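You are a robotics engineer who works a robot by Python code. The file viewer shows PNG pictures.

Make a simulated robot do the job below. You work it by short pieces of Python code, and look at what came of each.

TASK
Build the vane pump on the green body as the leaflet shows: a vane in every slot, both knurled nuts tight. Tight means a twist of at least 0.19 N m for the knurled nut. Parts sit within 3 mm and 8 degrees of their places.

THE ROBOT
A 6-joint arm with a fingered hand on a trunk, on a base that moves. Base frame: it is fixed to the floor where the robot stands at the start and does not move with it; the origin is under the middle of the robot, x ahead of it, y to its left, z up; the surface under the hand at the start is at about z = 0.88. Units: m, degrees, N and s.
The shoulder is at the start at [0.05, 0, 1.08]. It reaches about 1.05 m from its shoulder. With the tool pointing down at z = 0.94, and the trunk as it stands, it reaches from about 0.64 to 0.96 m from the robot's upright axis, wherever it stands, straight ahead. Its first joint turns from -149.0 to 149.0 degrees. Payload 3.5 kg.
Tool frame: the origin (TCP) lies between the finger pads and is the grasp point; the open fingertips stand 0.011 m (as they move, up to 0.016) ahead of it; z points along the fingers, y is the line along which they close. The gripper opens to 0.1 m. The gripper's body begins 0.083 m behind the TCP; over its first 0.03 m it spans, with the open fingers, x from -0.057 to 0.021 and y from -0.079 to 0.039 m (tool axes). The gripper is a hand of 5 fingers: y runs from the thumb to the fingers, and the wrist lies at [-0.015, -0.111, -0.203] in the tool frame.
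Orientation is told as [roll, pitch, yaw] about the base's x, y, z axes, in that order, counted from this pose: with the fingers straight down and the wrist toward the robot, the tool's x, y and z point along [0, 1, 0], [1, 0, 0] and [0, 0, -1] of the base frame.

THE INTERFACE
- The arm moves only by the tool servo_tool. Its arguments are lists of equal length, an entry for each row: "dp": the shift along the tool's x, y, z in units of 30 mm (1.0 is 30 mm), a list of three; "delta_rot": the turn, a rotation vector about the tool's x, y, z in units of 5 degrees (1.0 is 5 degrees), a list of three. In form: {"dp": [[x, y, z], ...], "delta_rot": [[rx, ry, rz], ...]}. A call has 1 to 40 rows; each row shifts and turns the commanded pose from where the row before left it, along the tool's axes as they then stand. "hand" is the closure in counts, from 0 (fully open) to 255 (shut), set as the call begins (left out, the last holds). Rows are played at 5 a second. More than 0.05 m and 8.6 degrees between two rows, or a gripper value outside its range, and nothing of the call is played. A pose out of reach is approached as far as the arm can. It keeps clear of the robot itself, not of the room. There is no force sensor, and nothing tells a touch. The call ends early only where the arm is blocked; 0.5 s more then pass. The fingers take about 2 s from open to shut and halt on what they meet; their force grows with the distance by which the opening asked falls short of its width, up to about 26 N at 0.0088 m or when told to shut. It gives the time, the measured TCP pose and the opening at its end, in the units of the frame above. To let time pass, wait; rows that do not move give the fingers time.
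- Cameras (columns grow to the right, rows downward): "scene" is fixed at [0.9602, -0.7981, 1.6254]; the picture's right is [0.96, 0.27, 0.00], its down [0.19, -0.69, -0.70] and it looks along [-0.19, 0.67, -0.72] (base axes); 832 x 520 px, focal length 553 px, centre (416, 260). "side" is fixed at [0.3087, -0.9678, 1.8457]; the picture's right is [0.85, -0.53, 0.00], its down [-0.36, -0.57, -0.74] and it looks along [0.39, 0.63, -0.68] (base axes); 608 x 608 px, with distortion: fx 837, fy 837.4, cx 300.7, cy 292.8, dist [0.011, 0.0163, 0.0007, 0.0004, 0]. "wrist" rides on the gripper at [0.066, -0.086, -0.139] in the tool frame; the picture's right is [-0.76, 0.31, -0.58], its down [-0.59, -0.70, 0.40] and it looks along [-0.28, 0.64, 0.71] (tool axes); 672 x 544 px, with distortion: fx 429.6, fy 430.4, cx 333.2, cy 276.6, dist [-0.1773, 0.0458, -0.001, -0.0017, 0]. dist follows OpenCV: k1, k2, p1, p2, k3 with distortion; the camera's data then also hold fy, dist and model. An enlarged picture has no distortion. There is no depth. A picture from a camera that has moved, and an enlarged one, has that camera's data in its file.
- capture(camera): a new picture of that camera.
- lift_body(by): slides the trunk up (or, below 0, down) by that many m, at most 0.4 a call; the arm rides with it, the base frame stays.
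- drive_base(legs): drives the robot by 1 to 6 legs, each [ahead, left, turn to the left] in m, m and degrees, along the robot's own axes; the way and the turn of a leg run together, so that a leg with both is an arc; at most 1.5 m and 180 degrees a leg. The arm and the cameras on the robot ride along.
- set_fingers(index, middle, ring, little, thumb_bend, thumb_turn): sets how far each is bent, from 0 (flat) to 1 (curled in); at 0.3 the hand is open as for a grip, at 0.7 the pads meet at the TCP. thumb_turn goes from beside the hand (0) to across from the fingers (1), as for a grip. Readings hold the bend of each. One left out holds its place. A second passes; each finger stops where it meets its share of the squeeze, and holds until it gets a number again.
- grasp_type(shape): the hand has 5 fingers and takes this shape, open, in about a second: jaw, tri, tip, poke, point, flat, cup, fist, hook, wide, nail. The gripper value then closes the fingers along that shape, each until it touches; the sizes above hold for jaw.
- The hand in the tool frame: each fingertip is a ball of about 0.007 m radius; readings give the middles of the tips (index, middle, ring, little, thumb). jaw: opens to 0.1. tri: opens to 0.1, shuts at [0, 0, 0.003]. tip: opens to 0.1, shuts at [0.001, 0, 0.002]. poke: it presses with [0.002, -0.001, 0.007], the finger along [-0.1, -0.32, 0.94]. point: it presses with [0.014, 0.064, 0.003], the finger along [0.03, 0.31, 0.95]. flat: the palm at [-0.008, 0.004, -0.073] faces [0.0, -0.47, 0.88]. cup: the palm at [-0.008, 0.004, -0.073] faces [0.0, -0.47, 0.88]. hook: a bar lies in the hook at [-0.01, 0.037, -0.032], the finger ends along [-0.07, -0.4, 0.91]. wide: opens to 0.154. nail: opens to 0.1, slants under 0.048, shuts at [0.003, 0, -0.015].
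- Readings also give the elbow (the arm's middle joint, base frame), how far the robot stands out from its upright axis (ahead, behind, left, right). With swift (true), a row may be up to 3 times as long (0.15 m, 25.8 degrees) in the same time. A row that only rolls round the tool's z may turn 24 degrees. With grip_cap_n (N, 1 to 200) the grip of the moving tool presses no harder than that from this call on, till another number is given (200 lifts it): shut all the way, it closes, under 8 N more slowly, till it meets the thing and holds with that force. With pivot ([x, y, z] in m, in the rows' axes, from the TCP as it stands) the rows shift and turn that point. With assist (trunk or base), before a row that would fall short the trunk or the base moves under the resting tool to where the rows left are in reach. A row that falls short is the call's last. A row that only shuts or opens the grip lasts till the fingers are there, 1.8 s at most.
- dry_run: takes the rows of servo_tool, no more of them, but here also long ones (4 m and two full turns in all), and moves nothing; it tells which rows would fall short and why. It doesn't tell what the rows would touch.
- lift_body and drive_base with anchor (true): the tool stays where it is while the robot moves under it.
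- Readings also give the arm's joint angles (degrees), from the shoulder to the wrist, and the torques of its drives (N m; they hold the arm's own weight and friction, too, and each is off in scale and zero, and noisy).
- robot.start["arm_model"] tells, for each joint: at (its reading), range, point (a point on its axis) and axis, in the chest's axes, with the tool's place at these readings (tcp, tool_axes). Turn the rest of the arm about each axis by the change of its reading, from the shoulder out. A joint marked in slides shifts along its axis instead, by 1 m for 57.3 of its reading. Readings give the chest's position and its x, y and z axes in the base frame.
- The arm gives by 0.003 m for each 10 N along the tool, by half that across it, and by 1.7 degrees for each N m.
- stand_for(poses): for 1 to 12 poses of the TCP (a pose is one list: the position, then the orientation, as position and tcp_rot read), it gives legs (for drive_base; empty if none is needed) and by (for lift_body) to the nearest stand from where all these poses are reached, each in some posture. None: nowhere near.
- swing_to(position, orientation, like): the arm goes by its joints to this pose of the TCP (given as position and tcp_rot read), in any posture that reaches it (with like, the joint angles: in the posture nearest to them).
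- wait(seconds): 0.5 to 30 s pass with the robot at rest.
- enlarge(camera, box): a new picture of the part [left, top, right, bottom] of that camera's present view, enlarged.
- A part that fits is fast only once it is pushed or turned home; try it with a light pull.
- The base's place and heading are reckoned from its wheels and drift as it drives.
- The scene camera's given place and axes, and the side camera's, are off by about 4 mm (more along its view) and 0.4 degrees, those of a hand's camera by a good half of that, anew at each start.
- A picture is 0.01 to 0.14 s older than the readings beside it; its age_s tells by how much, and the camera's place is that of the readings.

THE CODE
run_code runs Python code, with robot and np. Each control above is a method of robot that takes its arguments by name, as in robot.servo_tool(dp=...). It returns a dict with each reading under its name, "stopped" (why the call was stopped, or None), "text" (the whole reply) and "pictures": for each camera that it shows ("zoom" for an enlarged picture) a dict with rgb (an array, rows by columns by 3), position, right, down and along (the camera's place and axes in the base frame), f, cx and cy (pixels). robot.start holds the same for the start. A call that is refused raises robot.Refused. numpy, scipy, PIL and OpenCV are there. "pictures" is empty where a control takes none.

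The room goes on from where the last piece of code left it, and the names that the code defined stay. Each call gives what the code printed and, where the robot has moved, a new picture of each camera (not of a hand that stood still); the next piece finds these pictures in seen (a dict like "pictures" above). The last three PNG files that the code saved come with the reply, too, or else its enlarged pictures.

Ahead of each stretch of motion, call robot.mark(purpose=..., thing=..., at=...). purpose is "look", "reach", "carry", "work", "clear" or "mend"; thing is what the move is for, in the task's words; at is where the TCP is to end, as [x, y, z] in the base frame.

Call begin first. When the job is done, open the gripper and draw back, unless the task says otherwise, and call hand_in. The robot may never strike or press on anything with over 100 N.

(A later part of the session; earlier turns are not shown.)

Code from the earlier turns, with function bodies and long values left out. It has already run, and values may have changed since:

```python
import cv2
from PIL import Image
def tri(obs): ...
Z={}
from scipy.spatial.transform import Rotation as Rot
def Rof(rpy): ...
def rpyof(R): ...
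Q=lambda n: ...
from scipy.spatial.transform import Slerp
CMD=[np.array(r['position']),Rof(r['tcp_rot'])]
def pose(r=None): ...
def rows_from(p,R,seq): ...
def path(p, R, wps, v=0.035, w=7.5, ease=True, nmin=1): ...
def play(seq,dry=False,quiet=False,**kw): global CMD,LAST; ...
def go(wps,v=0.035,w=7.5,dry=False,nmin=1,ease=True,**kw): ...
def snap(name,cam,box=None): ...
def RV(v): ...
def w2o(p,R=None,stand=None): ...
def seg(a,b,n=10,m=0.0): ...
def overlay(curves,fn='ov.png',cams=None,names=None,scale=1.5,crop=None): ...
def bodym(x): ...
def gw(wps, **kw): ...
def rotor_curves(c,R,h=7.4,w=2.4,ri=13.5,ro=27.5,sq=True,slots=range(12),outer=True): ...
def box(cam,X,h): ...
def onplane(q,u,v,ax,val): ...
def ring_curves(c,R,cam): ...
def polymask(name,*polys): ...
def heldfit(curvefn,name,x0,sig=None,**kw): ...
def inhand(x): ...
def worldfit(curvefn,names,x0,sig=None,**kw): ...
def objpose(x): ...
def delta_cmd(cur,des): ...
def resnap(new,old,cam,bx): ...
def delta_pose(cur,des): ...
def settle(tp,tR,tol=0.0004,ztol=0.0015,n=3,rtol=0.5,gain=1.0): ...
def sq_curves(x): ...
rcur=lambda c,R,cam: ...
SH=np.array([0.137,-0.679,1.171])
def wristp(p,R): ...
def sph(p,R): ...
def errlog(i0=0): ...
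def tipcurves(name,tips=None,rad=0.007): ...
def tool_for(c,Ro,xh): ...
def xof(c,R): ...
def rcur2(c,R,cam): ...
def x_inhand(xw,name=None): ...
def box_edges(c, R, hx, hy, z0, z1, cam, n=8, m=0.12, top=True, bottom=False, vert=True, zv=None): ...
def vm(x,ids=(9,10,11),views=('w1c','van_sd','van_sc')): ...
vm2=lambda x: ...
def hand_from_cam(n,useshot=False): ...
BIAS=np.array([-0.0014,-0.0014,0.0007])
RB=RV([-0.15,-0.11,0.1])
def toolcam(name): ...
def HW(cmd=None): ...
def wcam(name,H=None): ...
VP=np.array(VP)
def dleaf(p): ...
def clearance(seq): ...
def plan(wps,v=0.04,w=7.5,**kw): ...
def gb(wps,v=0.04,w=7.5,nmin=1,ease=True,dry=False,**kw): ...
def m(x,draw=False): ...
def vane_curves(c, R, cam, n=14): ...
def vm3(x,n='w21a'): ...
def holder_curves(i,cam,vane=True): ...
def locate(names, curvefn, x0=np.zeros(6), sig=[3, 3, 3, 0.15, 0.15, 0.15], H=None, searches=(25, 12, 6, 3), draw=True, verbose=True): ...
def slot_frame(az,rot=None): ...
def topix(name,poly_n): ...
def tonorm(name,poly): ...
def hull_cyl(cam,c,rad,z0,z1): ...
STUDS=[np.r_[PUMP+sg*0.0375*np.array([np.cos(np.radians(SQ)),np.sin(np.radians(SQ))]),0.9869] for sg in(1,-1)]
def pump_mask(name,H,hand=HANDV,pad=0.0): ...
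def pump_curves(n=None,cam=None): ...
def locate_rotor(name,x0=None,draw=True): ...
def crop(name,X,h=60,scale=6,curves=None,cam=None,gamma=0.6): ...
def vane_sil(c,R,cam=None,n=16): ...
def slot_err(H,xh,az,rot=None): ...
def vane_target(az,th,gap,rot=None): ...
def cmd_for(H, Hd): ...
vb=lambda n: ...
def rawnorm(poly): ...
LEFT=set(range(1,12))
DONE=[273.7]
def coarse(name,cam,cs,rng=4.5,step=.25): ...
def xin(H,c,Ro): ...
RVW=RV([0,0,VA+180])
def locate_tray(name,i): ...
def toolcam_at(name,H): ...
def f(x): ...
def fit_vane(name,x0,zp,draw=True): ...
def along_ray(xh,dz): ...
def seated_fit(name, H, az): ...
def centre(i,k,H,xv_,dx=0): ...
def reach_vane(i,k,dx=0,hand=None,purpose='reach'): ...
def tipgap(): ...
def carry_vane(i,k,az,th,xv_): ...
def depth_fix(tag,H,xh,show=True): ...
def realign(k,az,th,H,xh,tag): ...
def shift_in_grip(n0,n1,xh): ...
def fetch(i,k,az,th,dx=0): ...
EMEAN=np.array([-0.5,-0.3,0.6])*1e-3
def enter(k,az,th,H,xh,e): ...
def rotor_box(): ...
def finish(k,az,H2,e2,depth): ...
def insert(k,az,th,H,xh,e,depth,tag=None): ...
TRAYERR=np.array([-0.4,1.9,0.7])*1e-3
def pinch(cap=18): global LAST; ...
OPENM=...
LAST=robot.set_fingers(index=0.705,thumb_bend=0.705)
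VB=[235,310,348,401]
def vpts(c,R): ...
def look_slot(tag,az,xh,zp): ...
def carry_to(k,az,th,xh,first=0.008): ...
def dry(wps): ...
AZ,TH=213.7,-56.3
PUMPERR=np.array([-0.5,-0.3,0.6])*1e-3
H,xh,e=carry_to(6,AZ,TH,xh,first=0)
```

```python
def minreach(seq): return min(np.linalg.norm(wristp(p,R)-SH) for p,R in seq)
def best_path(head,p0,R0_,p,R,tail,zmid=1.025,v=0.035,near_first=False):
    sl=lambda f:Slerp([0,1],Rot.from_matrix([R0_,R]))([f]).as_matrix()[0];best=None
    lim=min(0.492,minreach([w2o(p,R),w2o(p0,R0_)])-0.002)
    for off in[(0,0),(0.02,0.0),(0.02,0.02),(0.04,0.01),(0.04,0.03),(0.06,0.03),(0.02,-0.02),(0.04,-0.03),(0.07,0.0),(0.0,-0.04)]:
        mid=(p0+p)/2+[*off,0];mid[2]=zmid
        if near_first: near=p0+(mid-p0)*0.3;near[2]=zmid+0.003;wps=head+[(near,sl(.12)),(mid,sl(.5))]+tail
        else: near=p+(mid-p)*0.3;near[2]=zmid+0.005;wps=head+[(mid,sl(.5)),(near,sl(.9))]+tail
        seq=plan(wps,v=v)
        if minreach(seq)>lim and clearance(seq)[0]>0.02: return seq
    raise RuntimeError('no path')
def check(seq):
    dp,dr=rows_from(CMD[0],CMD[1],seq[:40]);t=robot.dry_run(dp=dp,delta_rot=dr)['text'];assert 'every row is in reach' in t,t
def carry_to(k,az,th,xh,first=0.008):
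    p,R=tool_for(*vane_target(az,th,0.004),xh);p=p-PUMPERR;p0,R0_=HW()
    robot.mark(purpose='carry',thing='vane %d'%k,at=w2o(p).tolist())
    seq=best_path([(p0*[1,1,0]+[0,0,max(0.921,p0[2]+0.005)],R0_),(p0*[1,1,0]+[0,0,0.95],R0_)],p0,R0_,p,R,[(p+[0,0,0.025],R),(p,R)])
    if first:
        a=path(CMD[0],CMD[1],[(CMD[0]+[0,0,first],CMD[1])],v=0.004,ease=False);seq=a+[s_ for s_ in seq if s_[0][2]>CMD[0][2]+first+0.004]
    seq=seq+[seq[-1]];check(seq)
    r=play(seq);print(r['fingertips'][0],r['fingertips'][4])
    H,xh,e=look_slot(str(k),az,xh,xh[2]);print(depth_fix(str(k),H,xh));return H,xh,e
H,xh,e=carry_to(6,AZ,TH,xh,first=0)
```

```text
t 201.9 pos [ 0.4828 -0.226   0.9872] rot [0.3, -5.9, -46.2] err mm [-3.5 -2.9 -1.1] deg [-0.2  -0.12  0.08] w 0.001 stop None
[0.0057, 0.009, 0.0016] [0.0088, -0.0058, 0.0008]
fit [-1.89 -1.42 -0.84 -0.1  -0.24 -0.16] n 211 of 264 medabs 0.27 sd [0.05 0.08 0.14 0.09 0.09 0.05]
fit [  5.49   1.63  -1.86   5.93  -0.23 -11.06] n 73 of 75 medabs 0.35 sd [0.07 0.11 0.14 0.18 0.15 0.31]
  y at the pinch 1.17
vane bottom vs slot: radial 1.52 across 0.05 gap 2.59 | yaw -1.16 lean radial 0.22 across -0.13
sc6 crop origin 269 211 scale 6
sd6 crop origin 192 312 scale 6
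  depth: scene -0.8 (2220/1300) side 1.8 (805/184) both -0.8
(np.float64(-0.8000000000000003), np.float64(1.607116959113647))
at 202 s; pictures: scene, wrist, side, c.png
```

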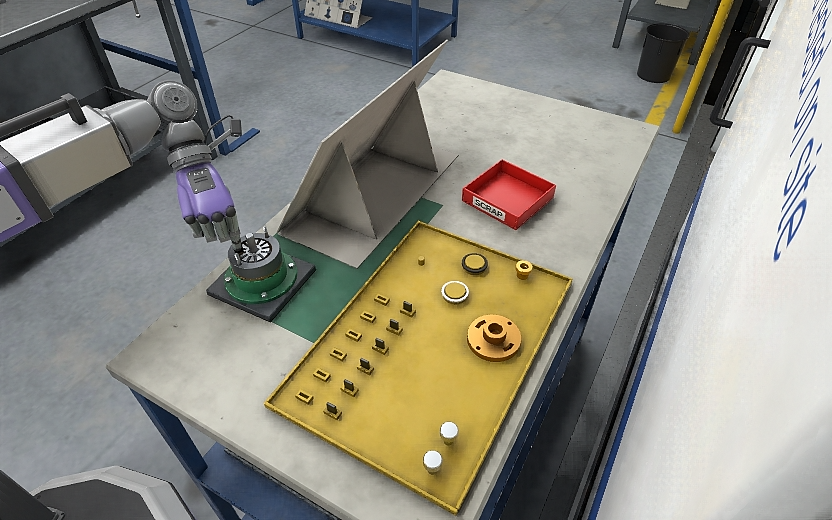

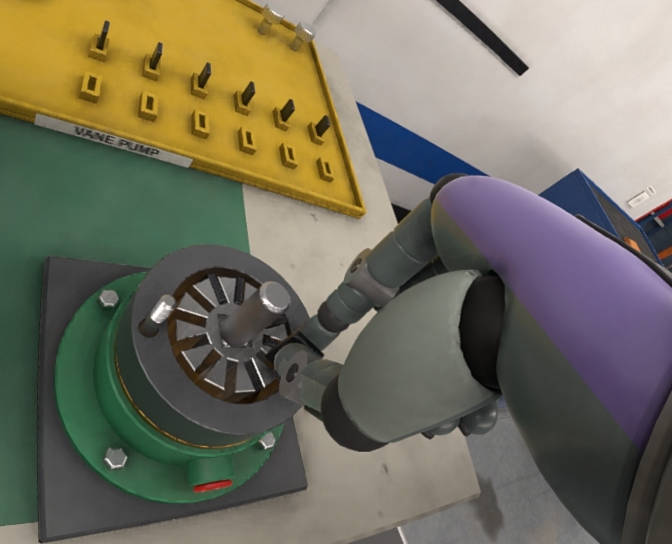

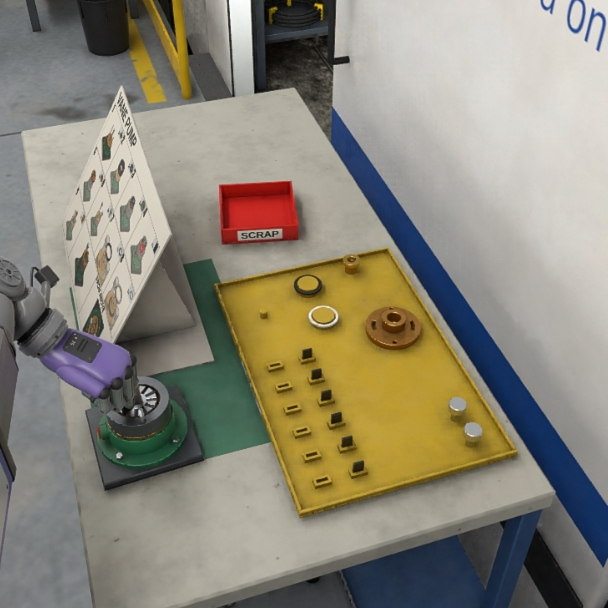

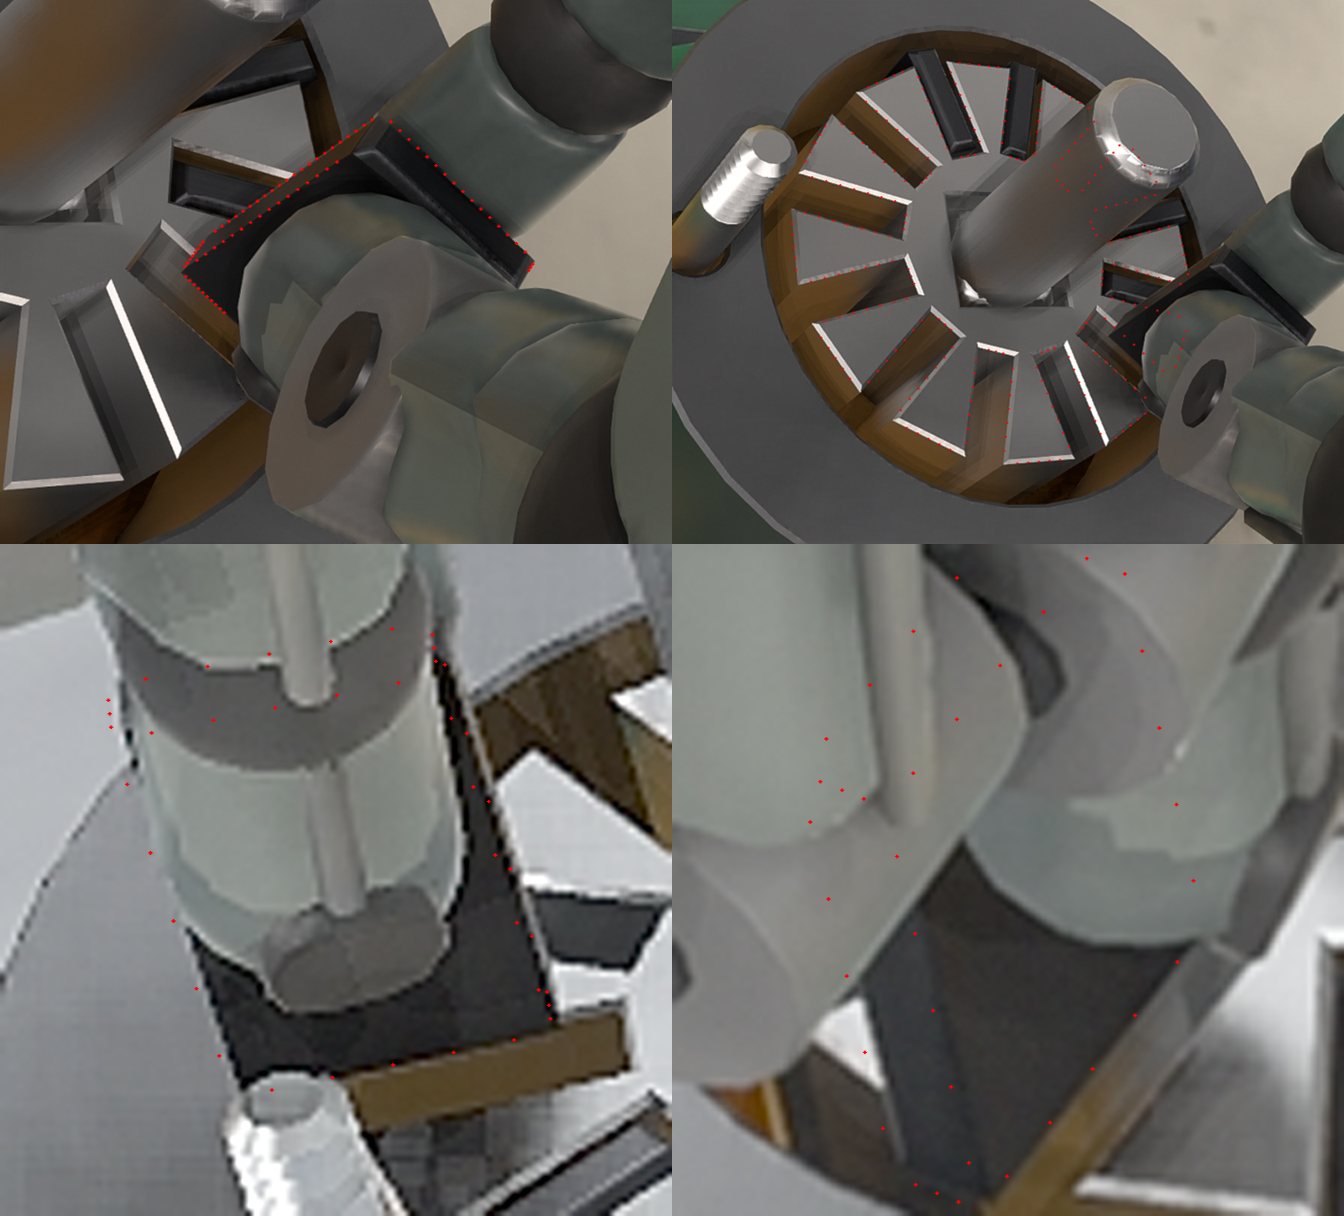

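```python
import inspect
def enter(k,az,th,H,xh,e):
    g=min(max(e[2]*1e-3,0.0018),0.0025);relax=0.35*(EMEAN-(H[0]-HW()[0]))
    Hd=tool_for(*vane_target(az,th,g),xh);c1=cmd_for((H[0]+relax,H[1]),Hd);n=int(np.ceil((g+0.004)/0.0016))
    seq=path(CMD[0],CMD[1],[c1],0.002,2,ease=False,nmin=1)+[c1]+[(c1[0]-[0,0,(g+0.004)*j/n],c1[1]) for j in range(1,n+1)]
    check(seq);r=play(seq)
    a,b='ia%d'%k,'ib%d'%k;snap(a,'wrist',VB);snap(b,'wrist',rotor_box())
    xl,H2=locate_rotor(b,draw=False);print('hand vs wanted',np.round((H2[0]-Hd[0])*1e3+[0,0,(g+0.004)*1e3],2),'torque',r['joint torques'][1])
    cw,Rw,e2=slot_err(H2,xh,az)
    q=toolcam(a);overlay([(a,cv) for cv in vane_sil(*inhand(xh))],'in.png',cams={a:q},scale=1)
    return H2,e2
OPENB=0.648
def finish(k,az,H2,e2,depth):
    global LAST
    d=max(depth*1e-3+e2[2]*1e-3,0);a=slot_frame(az)[1];lat=-(RV([0,0,a])@np.r_[e2[:2]-np.clip(e2[:2],[-.6,-.4],[.6,.4]),0])*1e-3
    if d>0.0007 or np.linalg.norm(lat)>0.0005: r=go([(CMD[0]-[0,0,d]+lat,CMD[1])],v=0.002)
    robot.mark(purpose='clear',thing='vane %d'%k,at=(pose()[0]+[0,0,0.04]).tolist())
    LAST=robot.set_fingers(index=OPENB,thumb_bend=OPENB,thumb_turn=0.968);print('gap',tipgap(),LAST['fingertips'][0],LAST['fingertips'][4],LAST['bend'])
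    n='r%d'%k;snap(n,'wrist',VB);snap(n+'b','wrist',rotor_box());DONE.append(az)
    Image.fromarray(np.hstack([Z['ia%d'%k]['rgb'],Z[n]['rgb']])).save('rel.png')
    import os
    if os.path.exists('in.png'): os.remove('in.png')
    xl,H3=locate_rotor(n+'b',draw=False)
    b=seated_fit(n,H3,az);print('brightness up the slot',b);return b
print(AZ,TH,xh,e)
print(np.round(np.degrees(Rot.from_matrix(tool_for(*vane_target(AZ,TH,0.0025),xh)[1]@H[1].T).as_rotvec()),2))
robot.mark(purpose='carry',thing='vane 6',at=(pose()[0]-[0,0,0.009]).tolist())
H2,e2=enter(6,AZ,TH,H,xh,e);print(shift_in_grip('a6','ia6',xh))
```

```text
213.7 -56.3 [  5.4863   1.6326  -1.8579   5.9274  -0.2301 -11.0626] [1.519  0.0468 2.5925]
[-0.02  0.26  1.16]
t 203.6 pos [ 0.486  -0.2244  0.9826] rot [0.1, -5.3, -45.1] err mm [-1.2 -1.7  1.3] deg [ 0.11  0.18 -0.01] w 0.001 stop None
fit [-0.1   0.16  1.09  0.08  0.07 -0.28] n 196 of 264 medabs 0.26 sd [0.05 0.09 0.15 0.1  0.09 0.06]
hand vs wanted [1.31 1.19 1.42] torque 15.9
vane bottom vs slot: radial -1.68 across -0.37 gap -2.59 | yaw -0.12 lean radial -0.16 across 0.32
  shift in grip (mm in picture) [-0.07  0.  ] match 0.89
(np.float64(0.06666666666666667), 0.8937549591064453)
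at 204 s; pictures: scene, wrist, side, in.png
```

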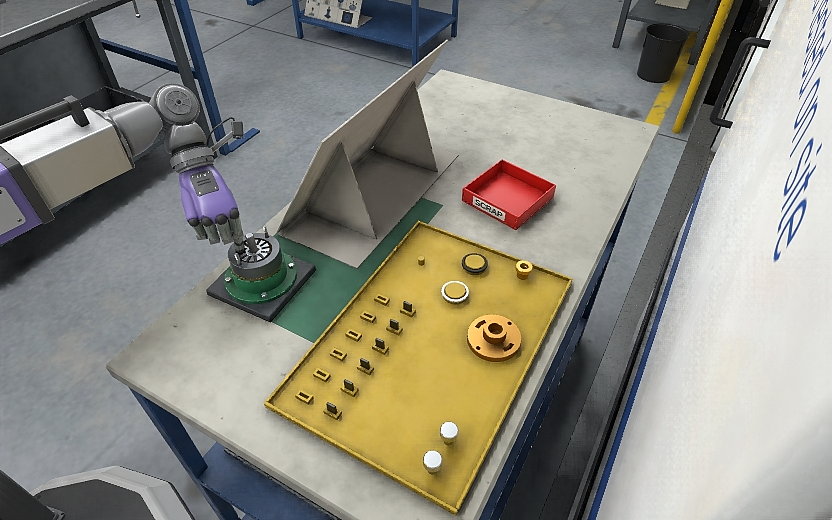

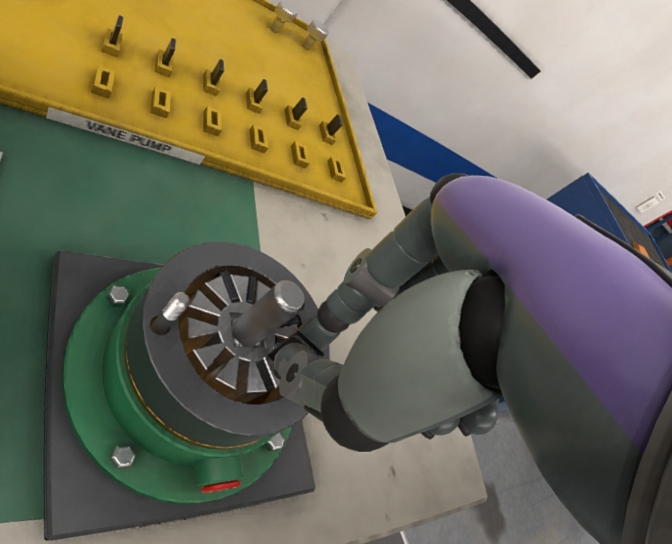

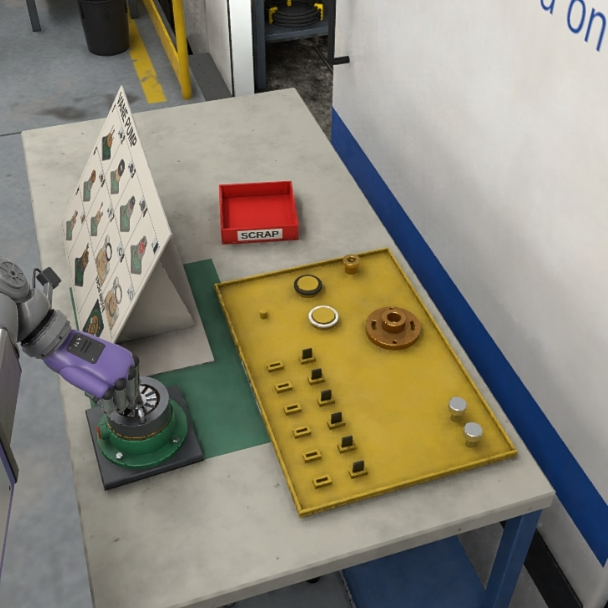

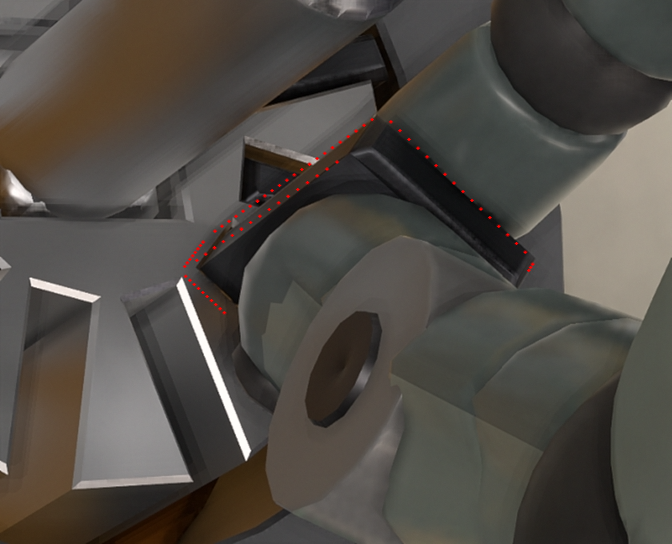

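```python
b=finish(6,AZ,H2,e2,6.5);print(shift_in_grip('a6','r6',xh))
```

```text
t 204.6 pos [ 0.4832 -0.2236  0.9775] rot [0.1, -5.3, -45.1] err mm [-3.1 -0.3  0.1] deg [ 0.11  0.18 -0.01] w 0.001 stop None
gap 17.6 [0.0063, 0.0147, 0.0037] [0.0046, -0.0169, 0.003] [0.65, 1.0, 0.99, 1.0, 0.64, 0.99]
fit [-0.91  0.08  0.93  0.04  0.06 -0.27] n 192 of 264 medabs 0.19 sd [0.05 0.09 0.15 0.09 0.09 0.05]
brightness up the slot [38 32 33 55 69 77 67 68 66 66 67 66 58 53 52 52 55 60 63 65 66]
  shift in grip (mm in picture) [ 3.33 -0.2 ] match 0.55
(np.float64(3.3393279430315186), 0.5505505204200745)
at 206 s; pictures: scene, wrist, side, rel.png
```

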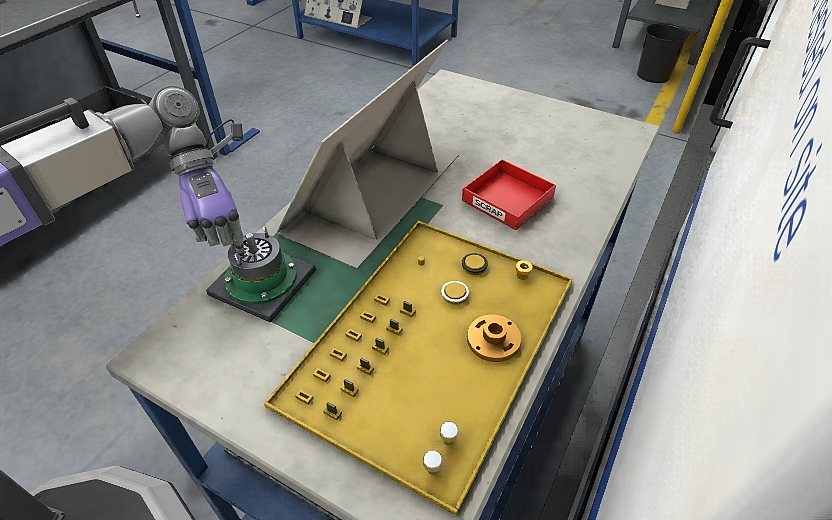

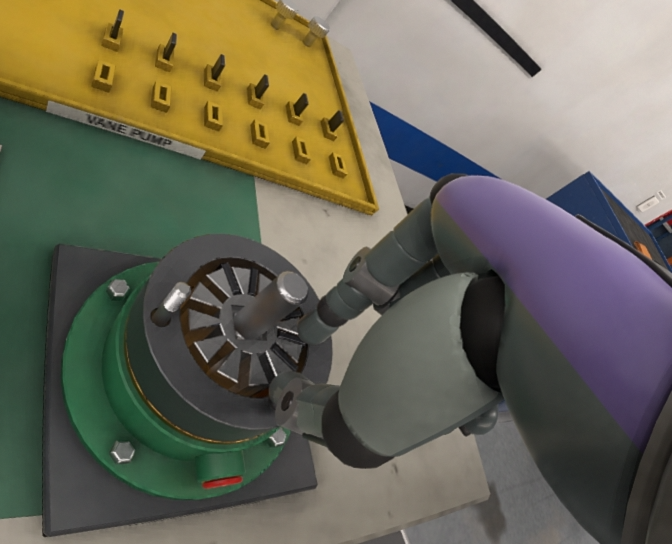

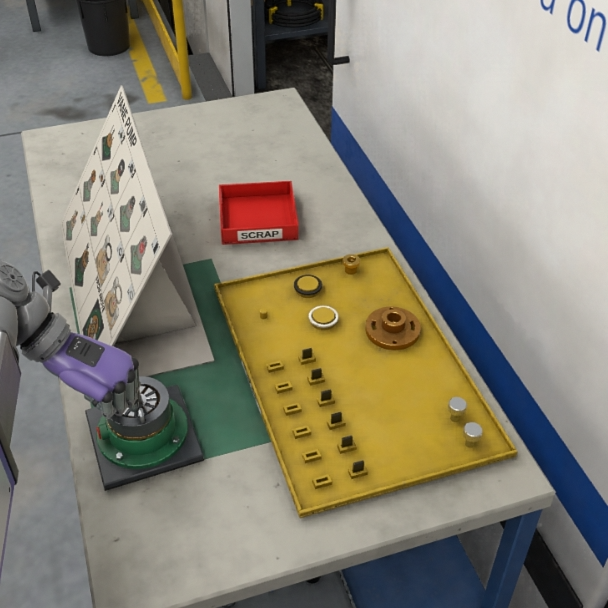

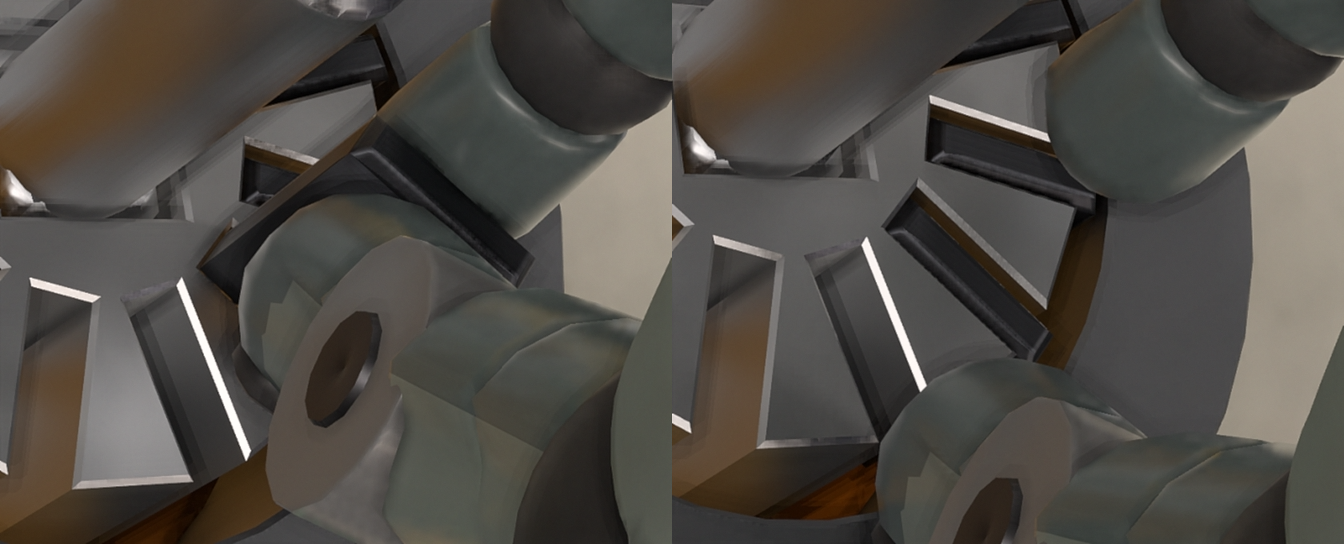

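```python
print(np.round(VP,4),LEFT,rpyof(RVW) if False else '',TRAYERR,PUMPERR,EMEAN,DONE)
XPICK=np.array([5.6,-0.8,-2.6,-1.5,0,0])
def reach_plan(i,dx=0):
    p,R=tool_for(VP[i],RVW,XPICK+[dx,0,0,0,0,0]);p=p-TRAYERR;p0,R0_=HW()
    seq=best_path([(p0*[1,1,0]+[0,0,1.0],R0_),(p0*[1,1,0]+[0.002,-0.002,1.018],R0_)],p0,R0_,p,R,[(p+[-0.006,0,0.045],R),(p+[0,0,0.018],R),(p,R)],v=0.04,near_first=True)
    seq=path(CMD[0],CMD[1],[(CMD[0]+[0,0,0.018],CMD[1])],v=0.009,ease=False)+[s_ for j,s_ in enumerate(seq) if j>3 or s_[0][2]>CMD[0][2]+0.024]
    seq=seq+[seq[-1]];assert clearance(seq)[0]>0.012,clearance(seq);check(seq);return seq,p
def reach_vane(i,k,dx=0,purpose='reach'):
    seq,p=reach_plan(i,dx)
    robot.mark(purpose=purpose,thing='vane %d'%k,at=w2o(p).tolist())
    r=play(seq);print('gap',tipgap())
    n='p%d'%k;snap(n,'wrist',[200,310,440,520]);xl,H=locate_tray(n,i);xv_=xin(H,VP[i],RVW);print('vane in tool',np.round(xv_,2))
    return H,xv_
for i in sorted(LEFT):
    try:
        s,p=reach_plan(i);print(i,len(s),minreach(s),clearance(s))
    except Exception as ex: print(i,str(ex)[:300])
print(OPENM)
```

```text
[[ 0.7304 -0.2095  0.9111]
 [ 0.72   -0.2522  0.9112]
 [ 0.7096 -0.295   0.9112]
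 [ 0.6991 -0.3377  0.9113]
 [ 0.6887 -0.3805  0.9113]
 [ 0.6783 -0.4232  0.9113]
 [ 0.7809 -0.2219  0.9111]
 [ 0.7705 -0.2646  0.9111]
 [ 0.76   -0.3074  0.9112]
 [ 0.7496 -0.3501  0.9112]
 [ 0.7391 -0.3929  0.9113]
 [ 0.7287 -0.4356  0.9112]] {6, 7, 8, 9, 10, 11}  [-0.0004  0.0019  0.0007] [-0.0005 -0.0003  0.0006] [-0.0005 -0.0003  0.0006] [273.7, 243.7, 303.7, 333.7, 3.7, 213.7]
6 23 0.569831775902793 (np.float64(0.060951690827273586), (13, 0))
7 23 0.5537358254295104 (np.float64(0.08211929433761192), (10, 0))
8 23 0.5366816573304172 (np.float64(0.08886296812541573), (0, 0))
9 23 0.5191144940534039 (np.float64(0.08886296812541573), (0, 0))
10 23 0.501383223881943 (np.float64(0.08886296812541573), (0, 0))
11 23 0.49825304594551684 (np.float64(0.08886296812541573), (0, 0))
[array([[-0.0064, -0.0118],
       [-0.0386,  0.0635],
       [-0.0817,  0.0886],
       [-0.0838,  0.1245],
       [-0.0458,  0.146 ],
       [ 0.0151,  0.1101],
       [ 0.0797,  0.0815],
       [ 0.1227,  0.0815],
       [ 0.1801, -0.0118]]), array([[ 0.1801,  0.0313],
       [ 0.0983,  0.1073],
       [ 0.0481,  0.1876],
       [ 0.008 ,  0.2464],
       [-0.0351,  0.2464],
       [-0.0709,  0.2263],
       [-0.1211,  0.2141],
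       [-0.1584,  0.2535],
       [-0.157 ,  0.3123],
       [-0.1426,  0.3676],
       [-0.0709,  0.3998],
       [-0.0207,  0.4328],
       [ 0.1801,  0.4328]]), array([[ 0.2289, -0.1806],
       [ 0.0279,  0.255 ],
       [-0.0193,  0.328 ],
       [-0.0146,  0.4206],
       [ 0.0606,  0.4832],
       [ 0.1675,  0.4592],
       [ 0.3698,  0.3899],
       [ 0.4079,  0.3255],
       [ 0.4898,  0.5255],
       [ 0.681 ,  0.7181],
       [ 0.9483,  0.7465],
       [ 0.8929, -0.0164],
       [ 0.3282, -0.2429]])]
at 206 s; pictures: scene, wrist, side
```

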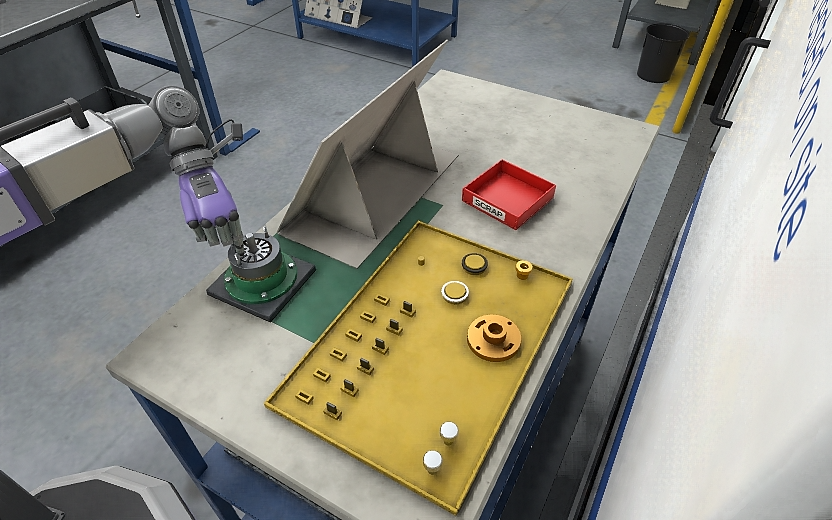

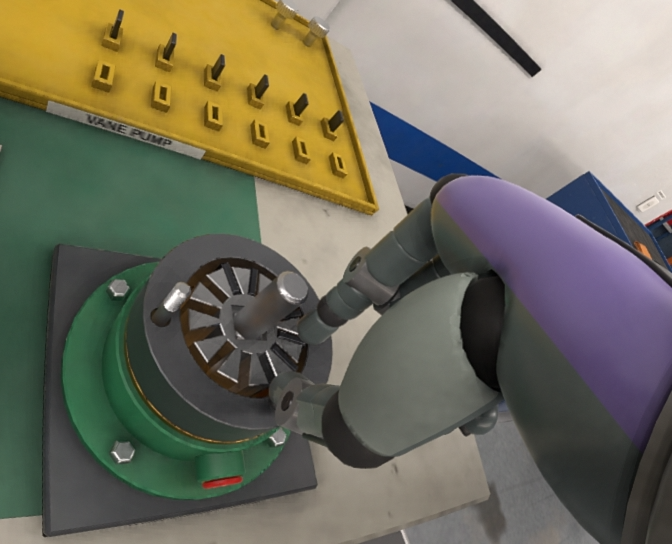

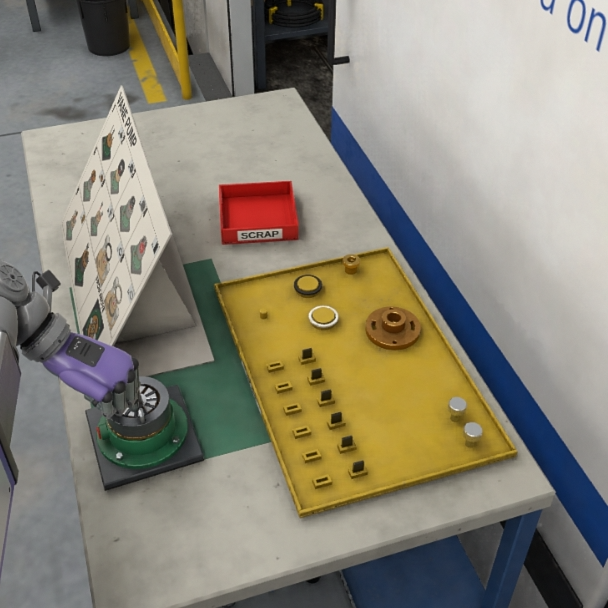

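```python
Hh=HW();X=Hh[0]+Hh[1]@np.array([-0.012,0,-0.022])
snap('kn_sc','scene',box('scene',X,70));snap('kn_sd','side',box('side',X,51))
T=lambda a:Hh[0]+np.array(a)*1e-3@Hh[1].T
cs=[T(seg([-60,0,z],[20,0,z],9,0)) for z in(-23,)]+[T(seg([-10,-30,-23],[-10,30,-23],7,0))]+[T(np.array(LAST['fingertips'])*1e3)]
Image.fromarray(np.hstack([crop(n,X,100,4,cs) for n in('kn_sc','kn_sd')])).save('c.png')
```

```text
kn_sc crop origin 315 160 scale 4
kn_sd crop origin 206 201 scale 4
at 206 s; pictures: c.png
```

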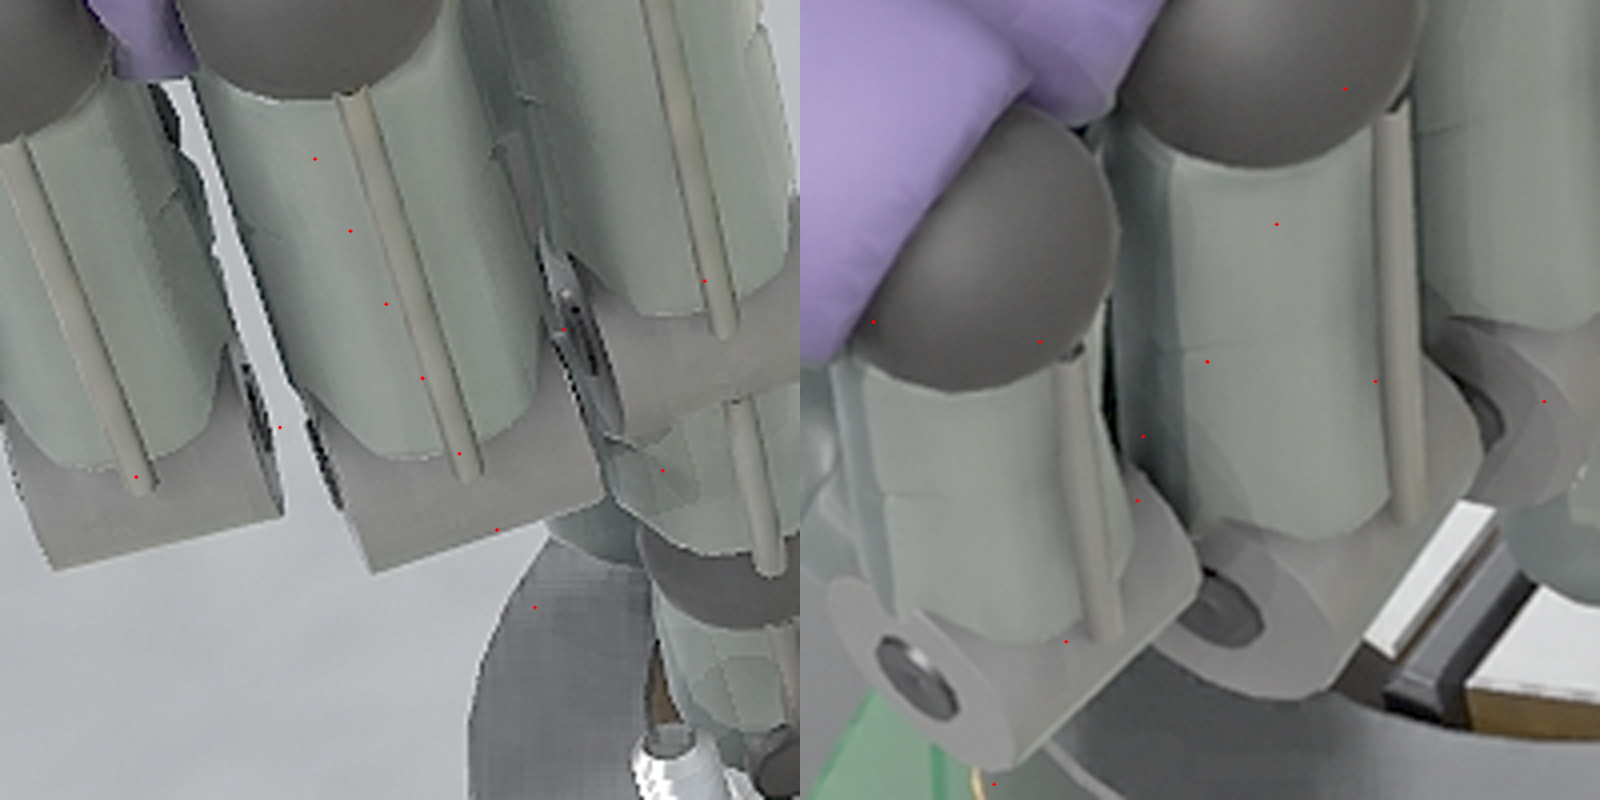

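```python
a=(315+325/4,160+465/4);b=(206+420/4,201+608/4)
Xk=tri([('kn_sc',a),('kn_sd',b)]) if False else None
def ray(cam,uv):
    d=np.array(cam['along'])+(uv[0]-cam['cx'])/cam['f']*np.array(cam['right'])+(uv[1]-cam['cy'])/cam.get('fy',cam['f'])*np.array(cam['down']);return np.array(cam['position']),d/np.linalg.norm(d)
def tri2(obs):
    A=np.zeros((3,3));B=np.zeros(3);rs=[ray(Q(n),uv) for n,uv in obs]
    for o,d in rs: M=np.eye(3)-np.outer(d,d);A+=M;B+=M@o
    X=np.linalg.solve(A,B);return X,[round(np.linalg.norm(np.cross(X-o,d))*1e3,2) for o,d in rs]
Xk,res=tri2([('kn_sc',a),('kn_sd',b)]);print(res,np.round(Hh[1].T@(Xk-Hh[0])*1e3,1))
```

```text
[np.float64(2.65), np.float64(2.65)] [-19.6   2.3 -17.7]
at 206 s; pictures: none, as the robot has not moved
```

```python
def ray(cam,u,v=None):
    if v is None: u,v=u
    fy=cam.get('fy') or cam['f'];x,y=(u-cam['cx'])/cam['f'],(v-cam['cy'])/fy
    if cam.get('dist') is not None and np.any(cam['dist']):
        K=np.array([[cam['f'],0,cam['cx']],[0,fy,cam['cy']],[0,0,1.]])
        x,y=cv2.undistortPointsIter(np.array([[[u,v]]],float),K,np.array(cam['dist'],float),None,None,(3,50,1e-10))[0,0]
    d=np.array(cam['along'])+x*np.array(cam['right'])+y*np.array(cam['down']);return np.array(cam['position'],float),d/np.linalg.norm(d)
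for bb in[(420,608),(120,678),(680,410)]:
    Xk,res=tri2([('kn_sc',a),('kn_sd',(206+bb[0]/4,201+bb[1]/4))]);print(bb,res,np.round(Hh[1].T@(Xk-Hh[0])*1e3,1))
Image.fromarray(np.hstack([np.pad(Z['kn_sc']['rgb'],((0,88),(0,0),(0,0))),Z['kn_sd']['rgb']])).save('c.png')
```

```text
(420, 608) [np.float64(2.65), np.float64(2.65)] [-19.6   2.3 -17.7]
(120, 678) [np.float64(1.29), np.float64(1.29)] [-17.7 -19.8  -3.8]
(680, 410) [np.float64(0.37), np.float64(0.37)] [-19.5  22.7 -34.2]
at 206 s; pictures: c.png
```

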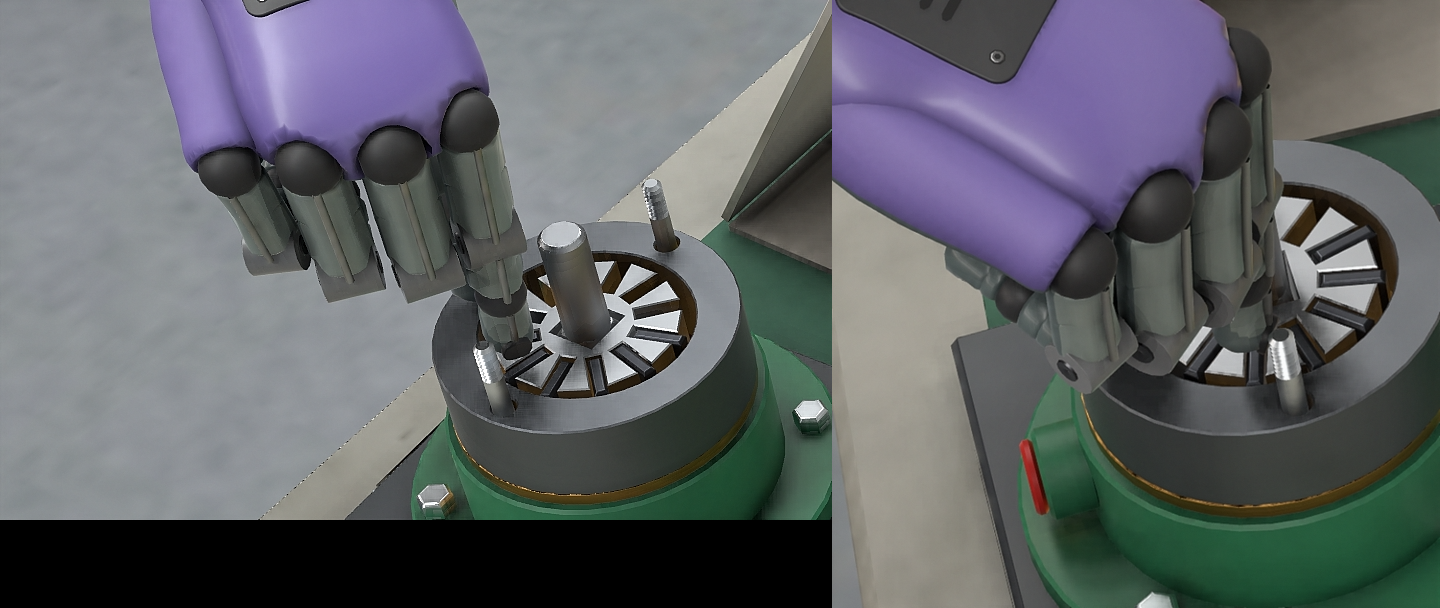

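```python
H,xv_=reach_vane(6,7)
```

```text
t 211.3 pos [ 0.787  -0.2126  0.9086] rot [0.1, 1.7, 75.8] err mm [-2.9  0.2  1.5] deg [-0.32  0.04 -0.23] w 0.0167 stop None
gap 18.4
fit [-1.78  1.95  0.41 -0.07  0.05 -0.28] n 278 of 324 medabs 0.33 sd [0.05 0.03 0.11 0.08 0.11 0.05]
vane in tool [ 4.25 -0.55 -2.89 -1.58 -0.03  0.28]
at 211 s; pictures: scene, wrist, side, ov.png
```

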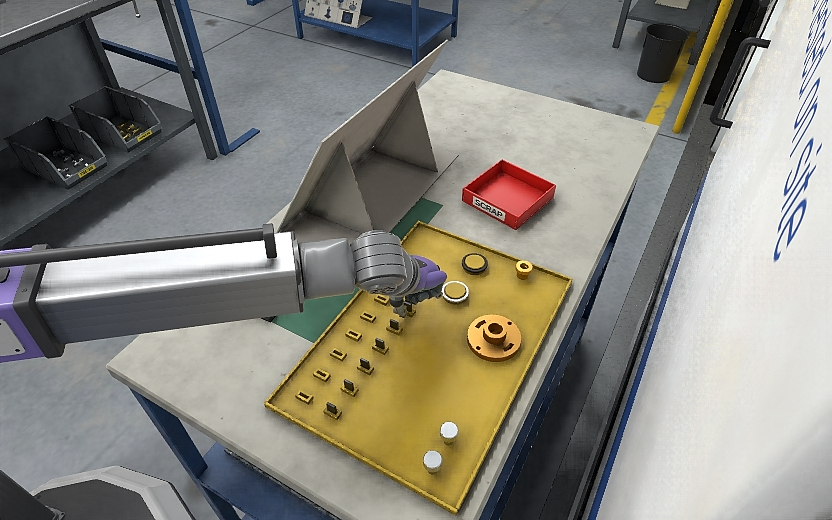

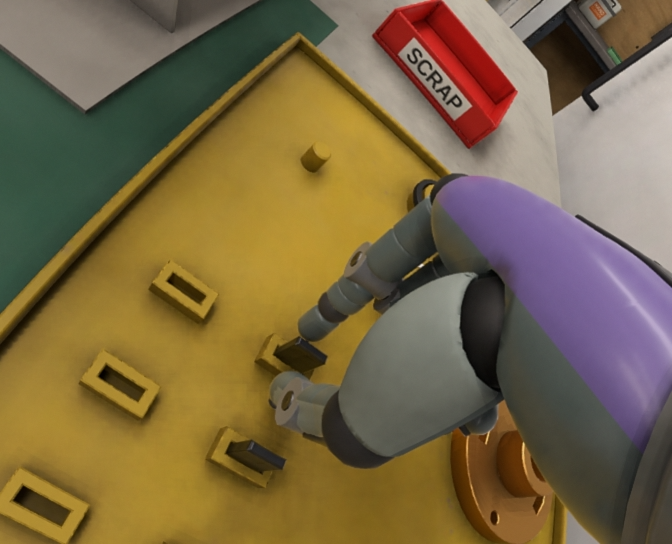

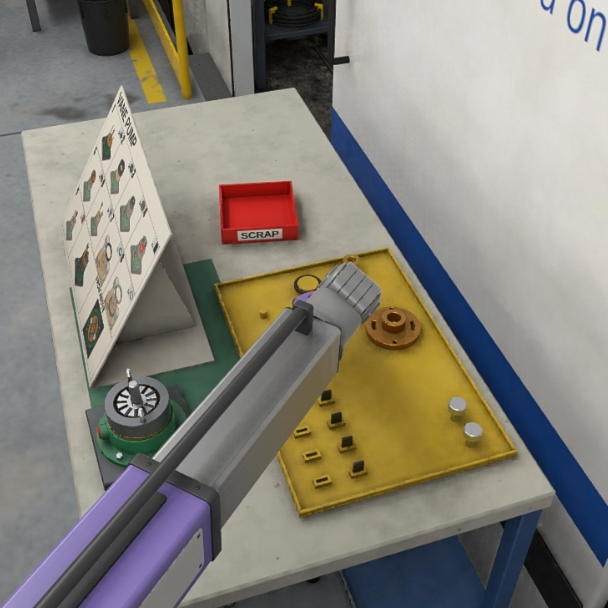

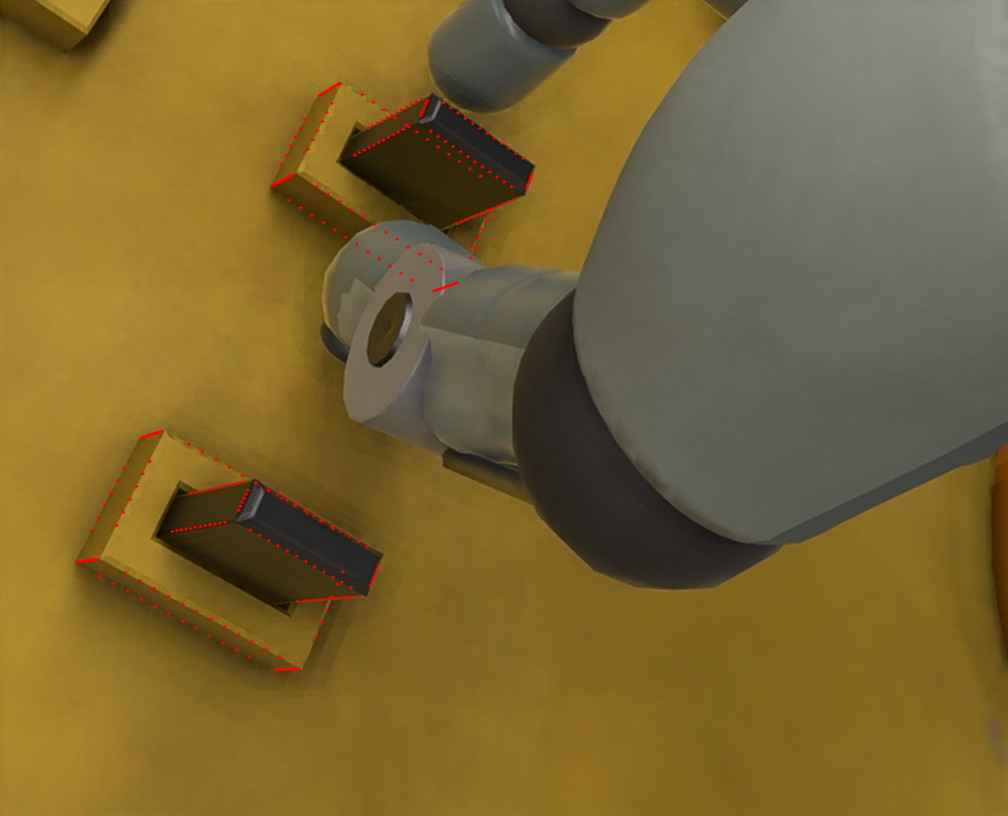

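```python
def pinch(k,xv_,ib=0.705,tb=0.705):
    global LAST
    LAST=robot.set_fingers(index=ib,thumb_bend=tb);print('gap',tipgap(),LAST['fingertips'][0],LAST['fingertips'][4],LAST['bend'])
    snap('g%d'%k,'wrist',VB);x0=np.array(xv_,float);x0[1]=(LAST['fingertips'][0][1]+LAST['fingertips'][4][1])*500
    return x0
x0=pinch(7,xv_);q=toolcam('g7');overlay([('g7',cv) for cv in vane_sil(*inhand(x0))],'in.png',cams={'g7':q},scale=1)
```

```text
gap 1.3 [0.0062, 0.007, 0.0016] [0.003, -0.0083, 0.0033] [0.7, 1.0, 0.99, 1.0, 0.69, 1.0]
at 213 s; pictures: scene, wrist, side, in.png
```

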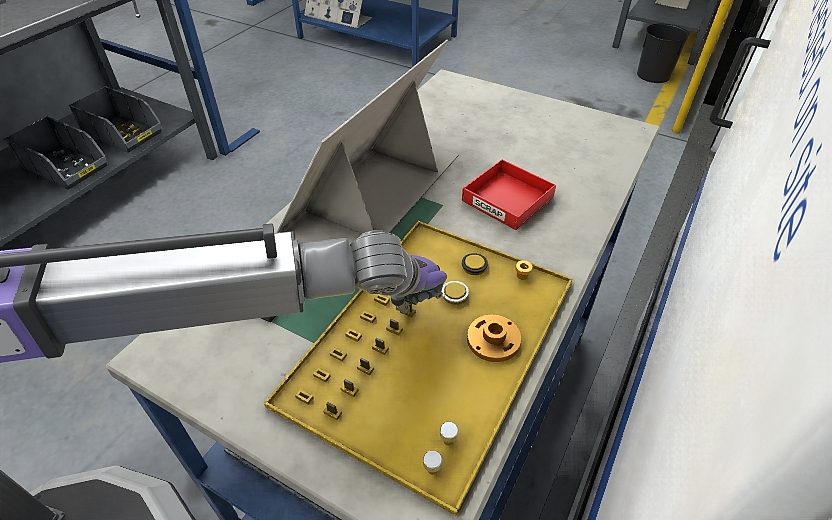

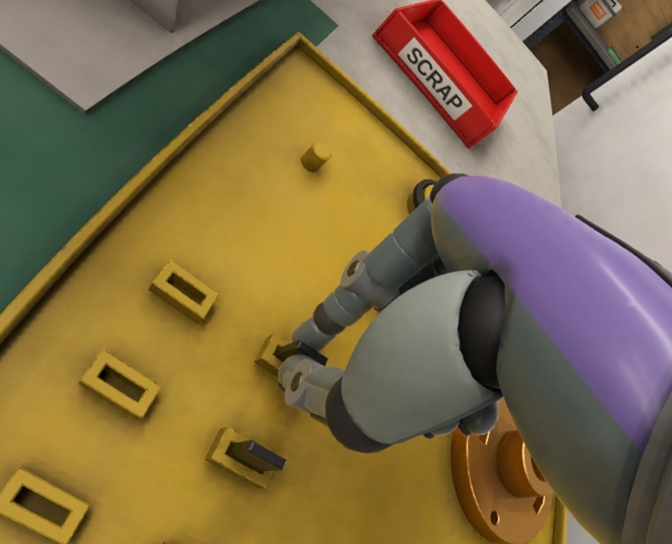

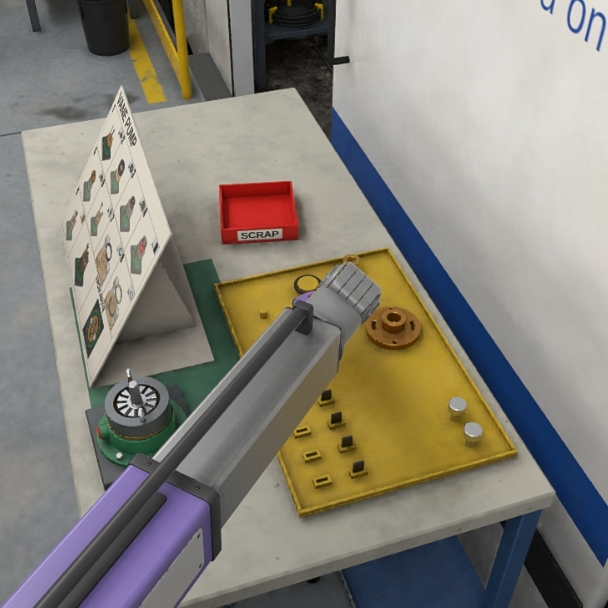

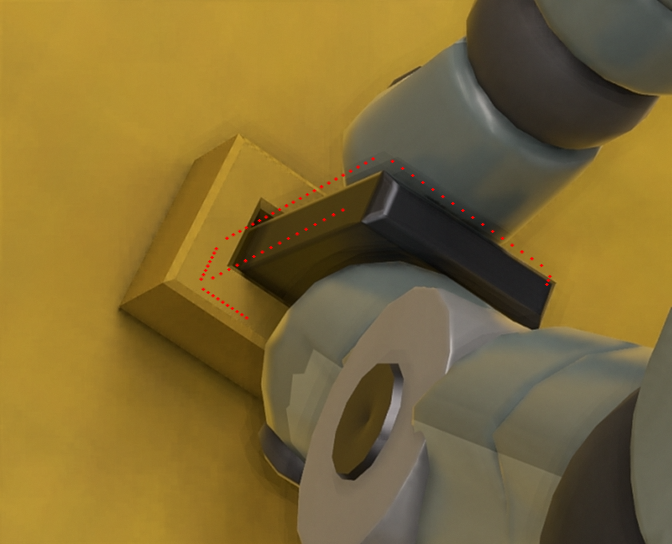

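```python
LAST=robot.set_fingers(thumb_turn=0.955);print('gap',tipgap(),LAST['fingertips'][0],LAST['fingertips'][4],LAST['bend'])
snap('g7','wrist',VB);q=toolcam('g7');overlay([('g7',cv) for cv in vane_sil(*inhand(x0))],'in.png',cams={'g7':q},scale=1)
```

```text
gap 3.4 [0.0073, 0.0054, 0.0016] [0.0033, -0.012, 0.0015] [0.71, 1.0, 0.99, 1.0, 0.65, 0.99]
at 214 s; pictures: scene, wrist, side, in.png
```

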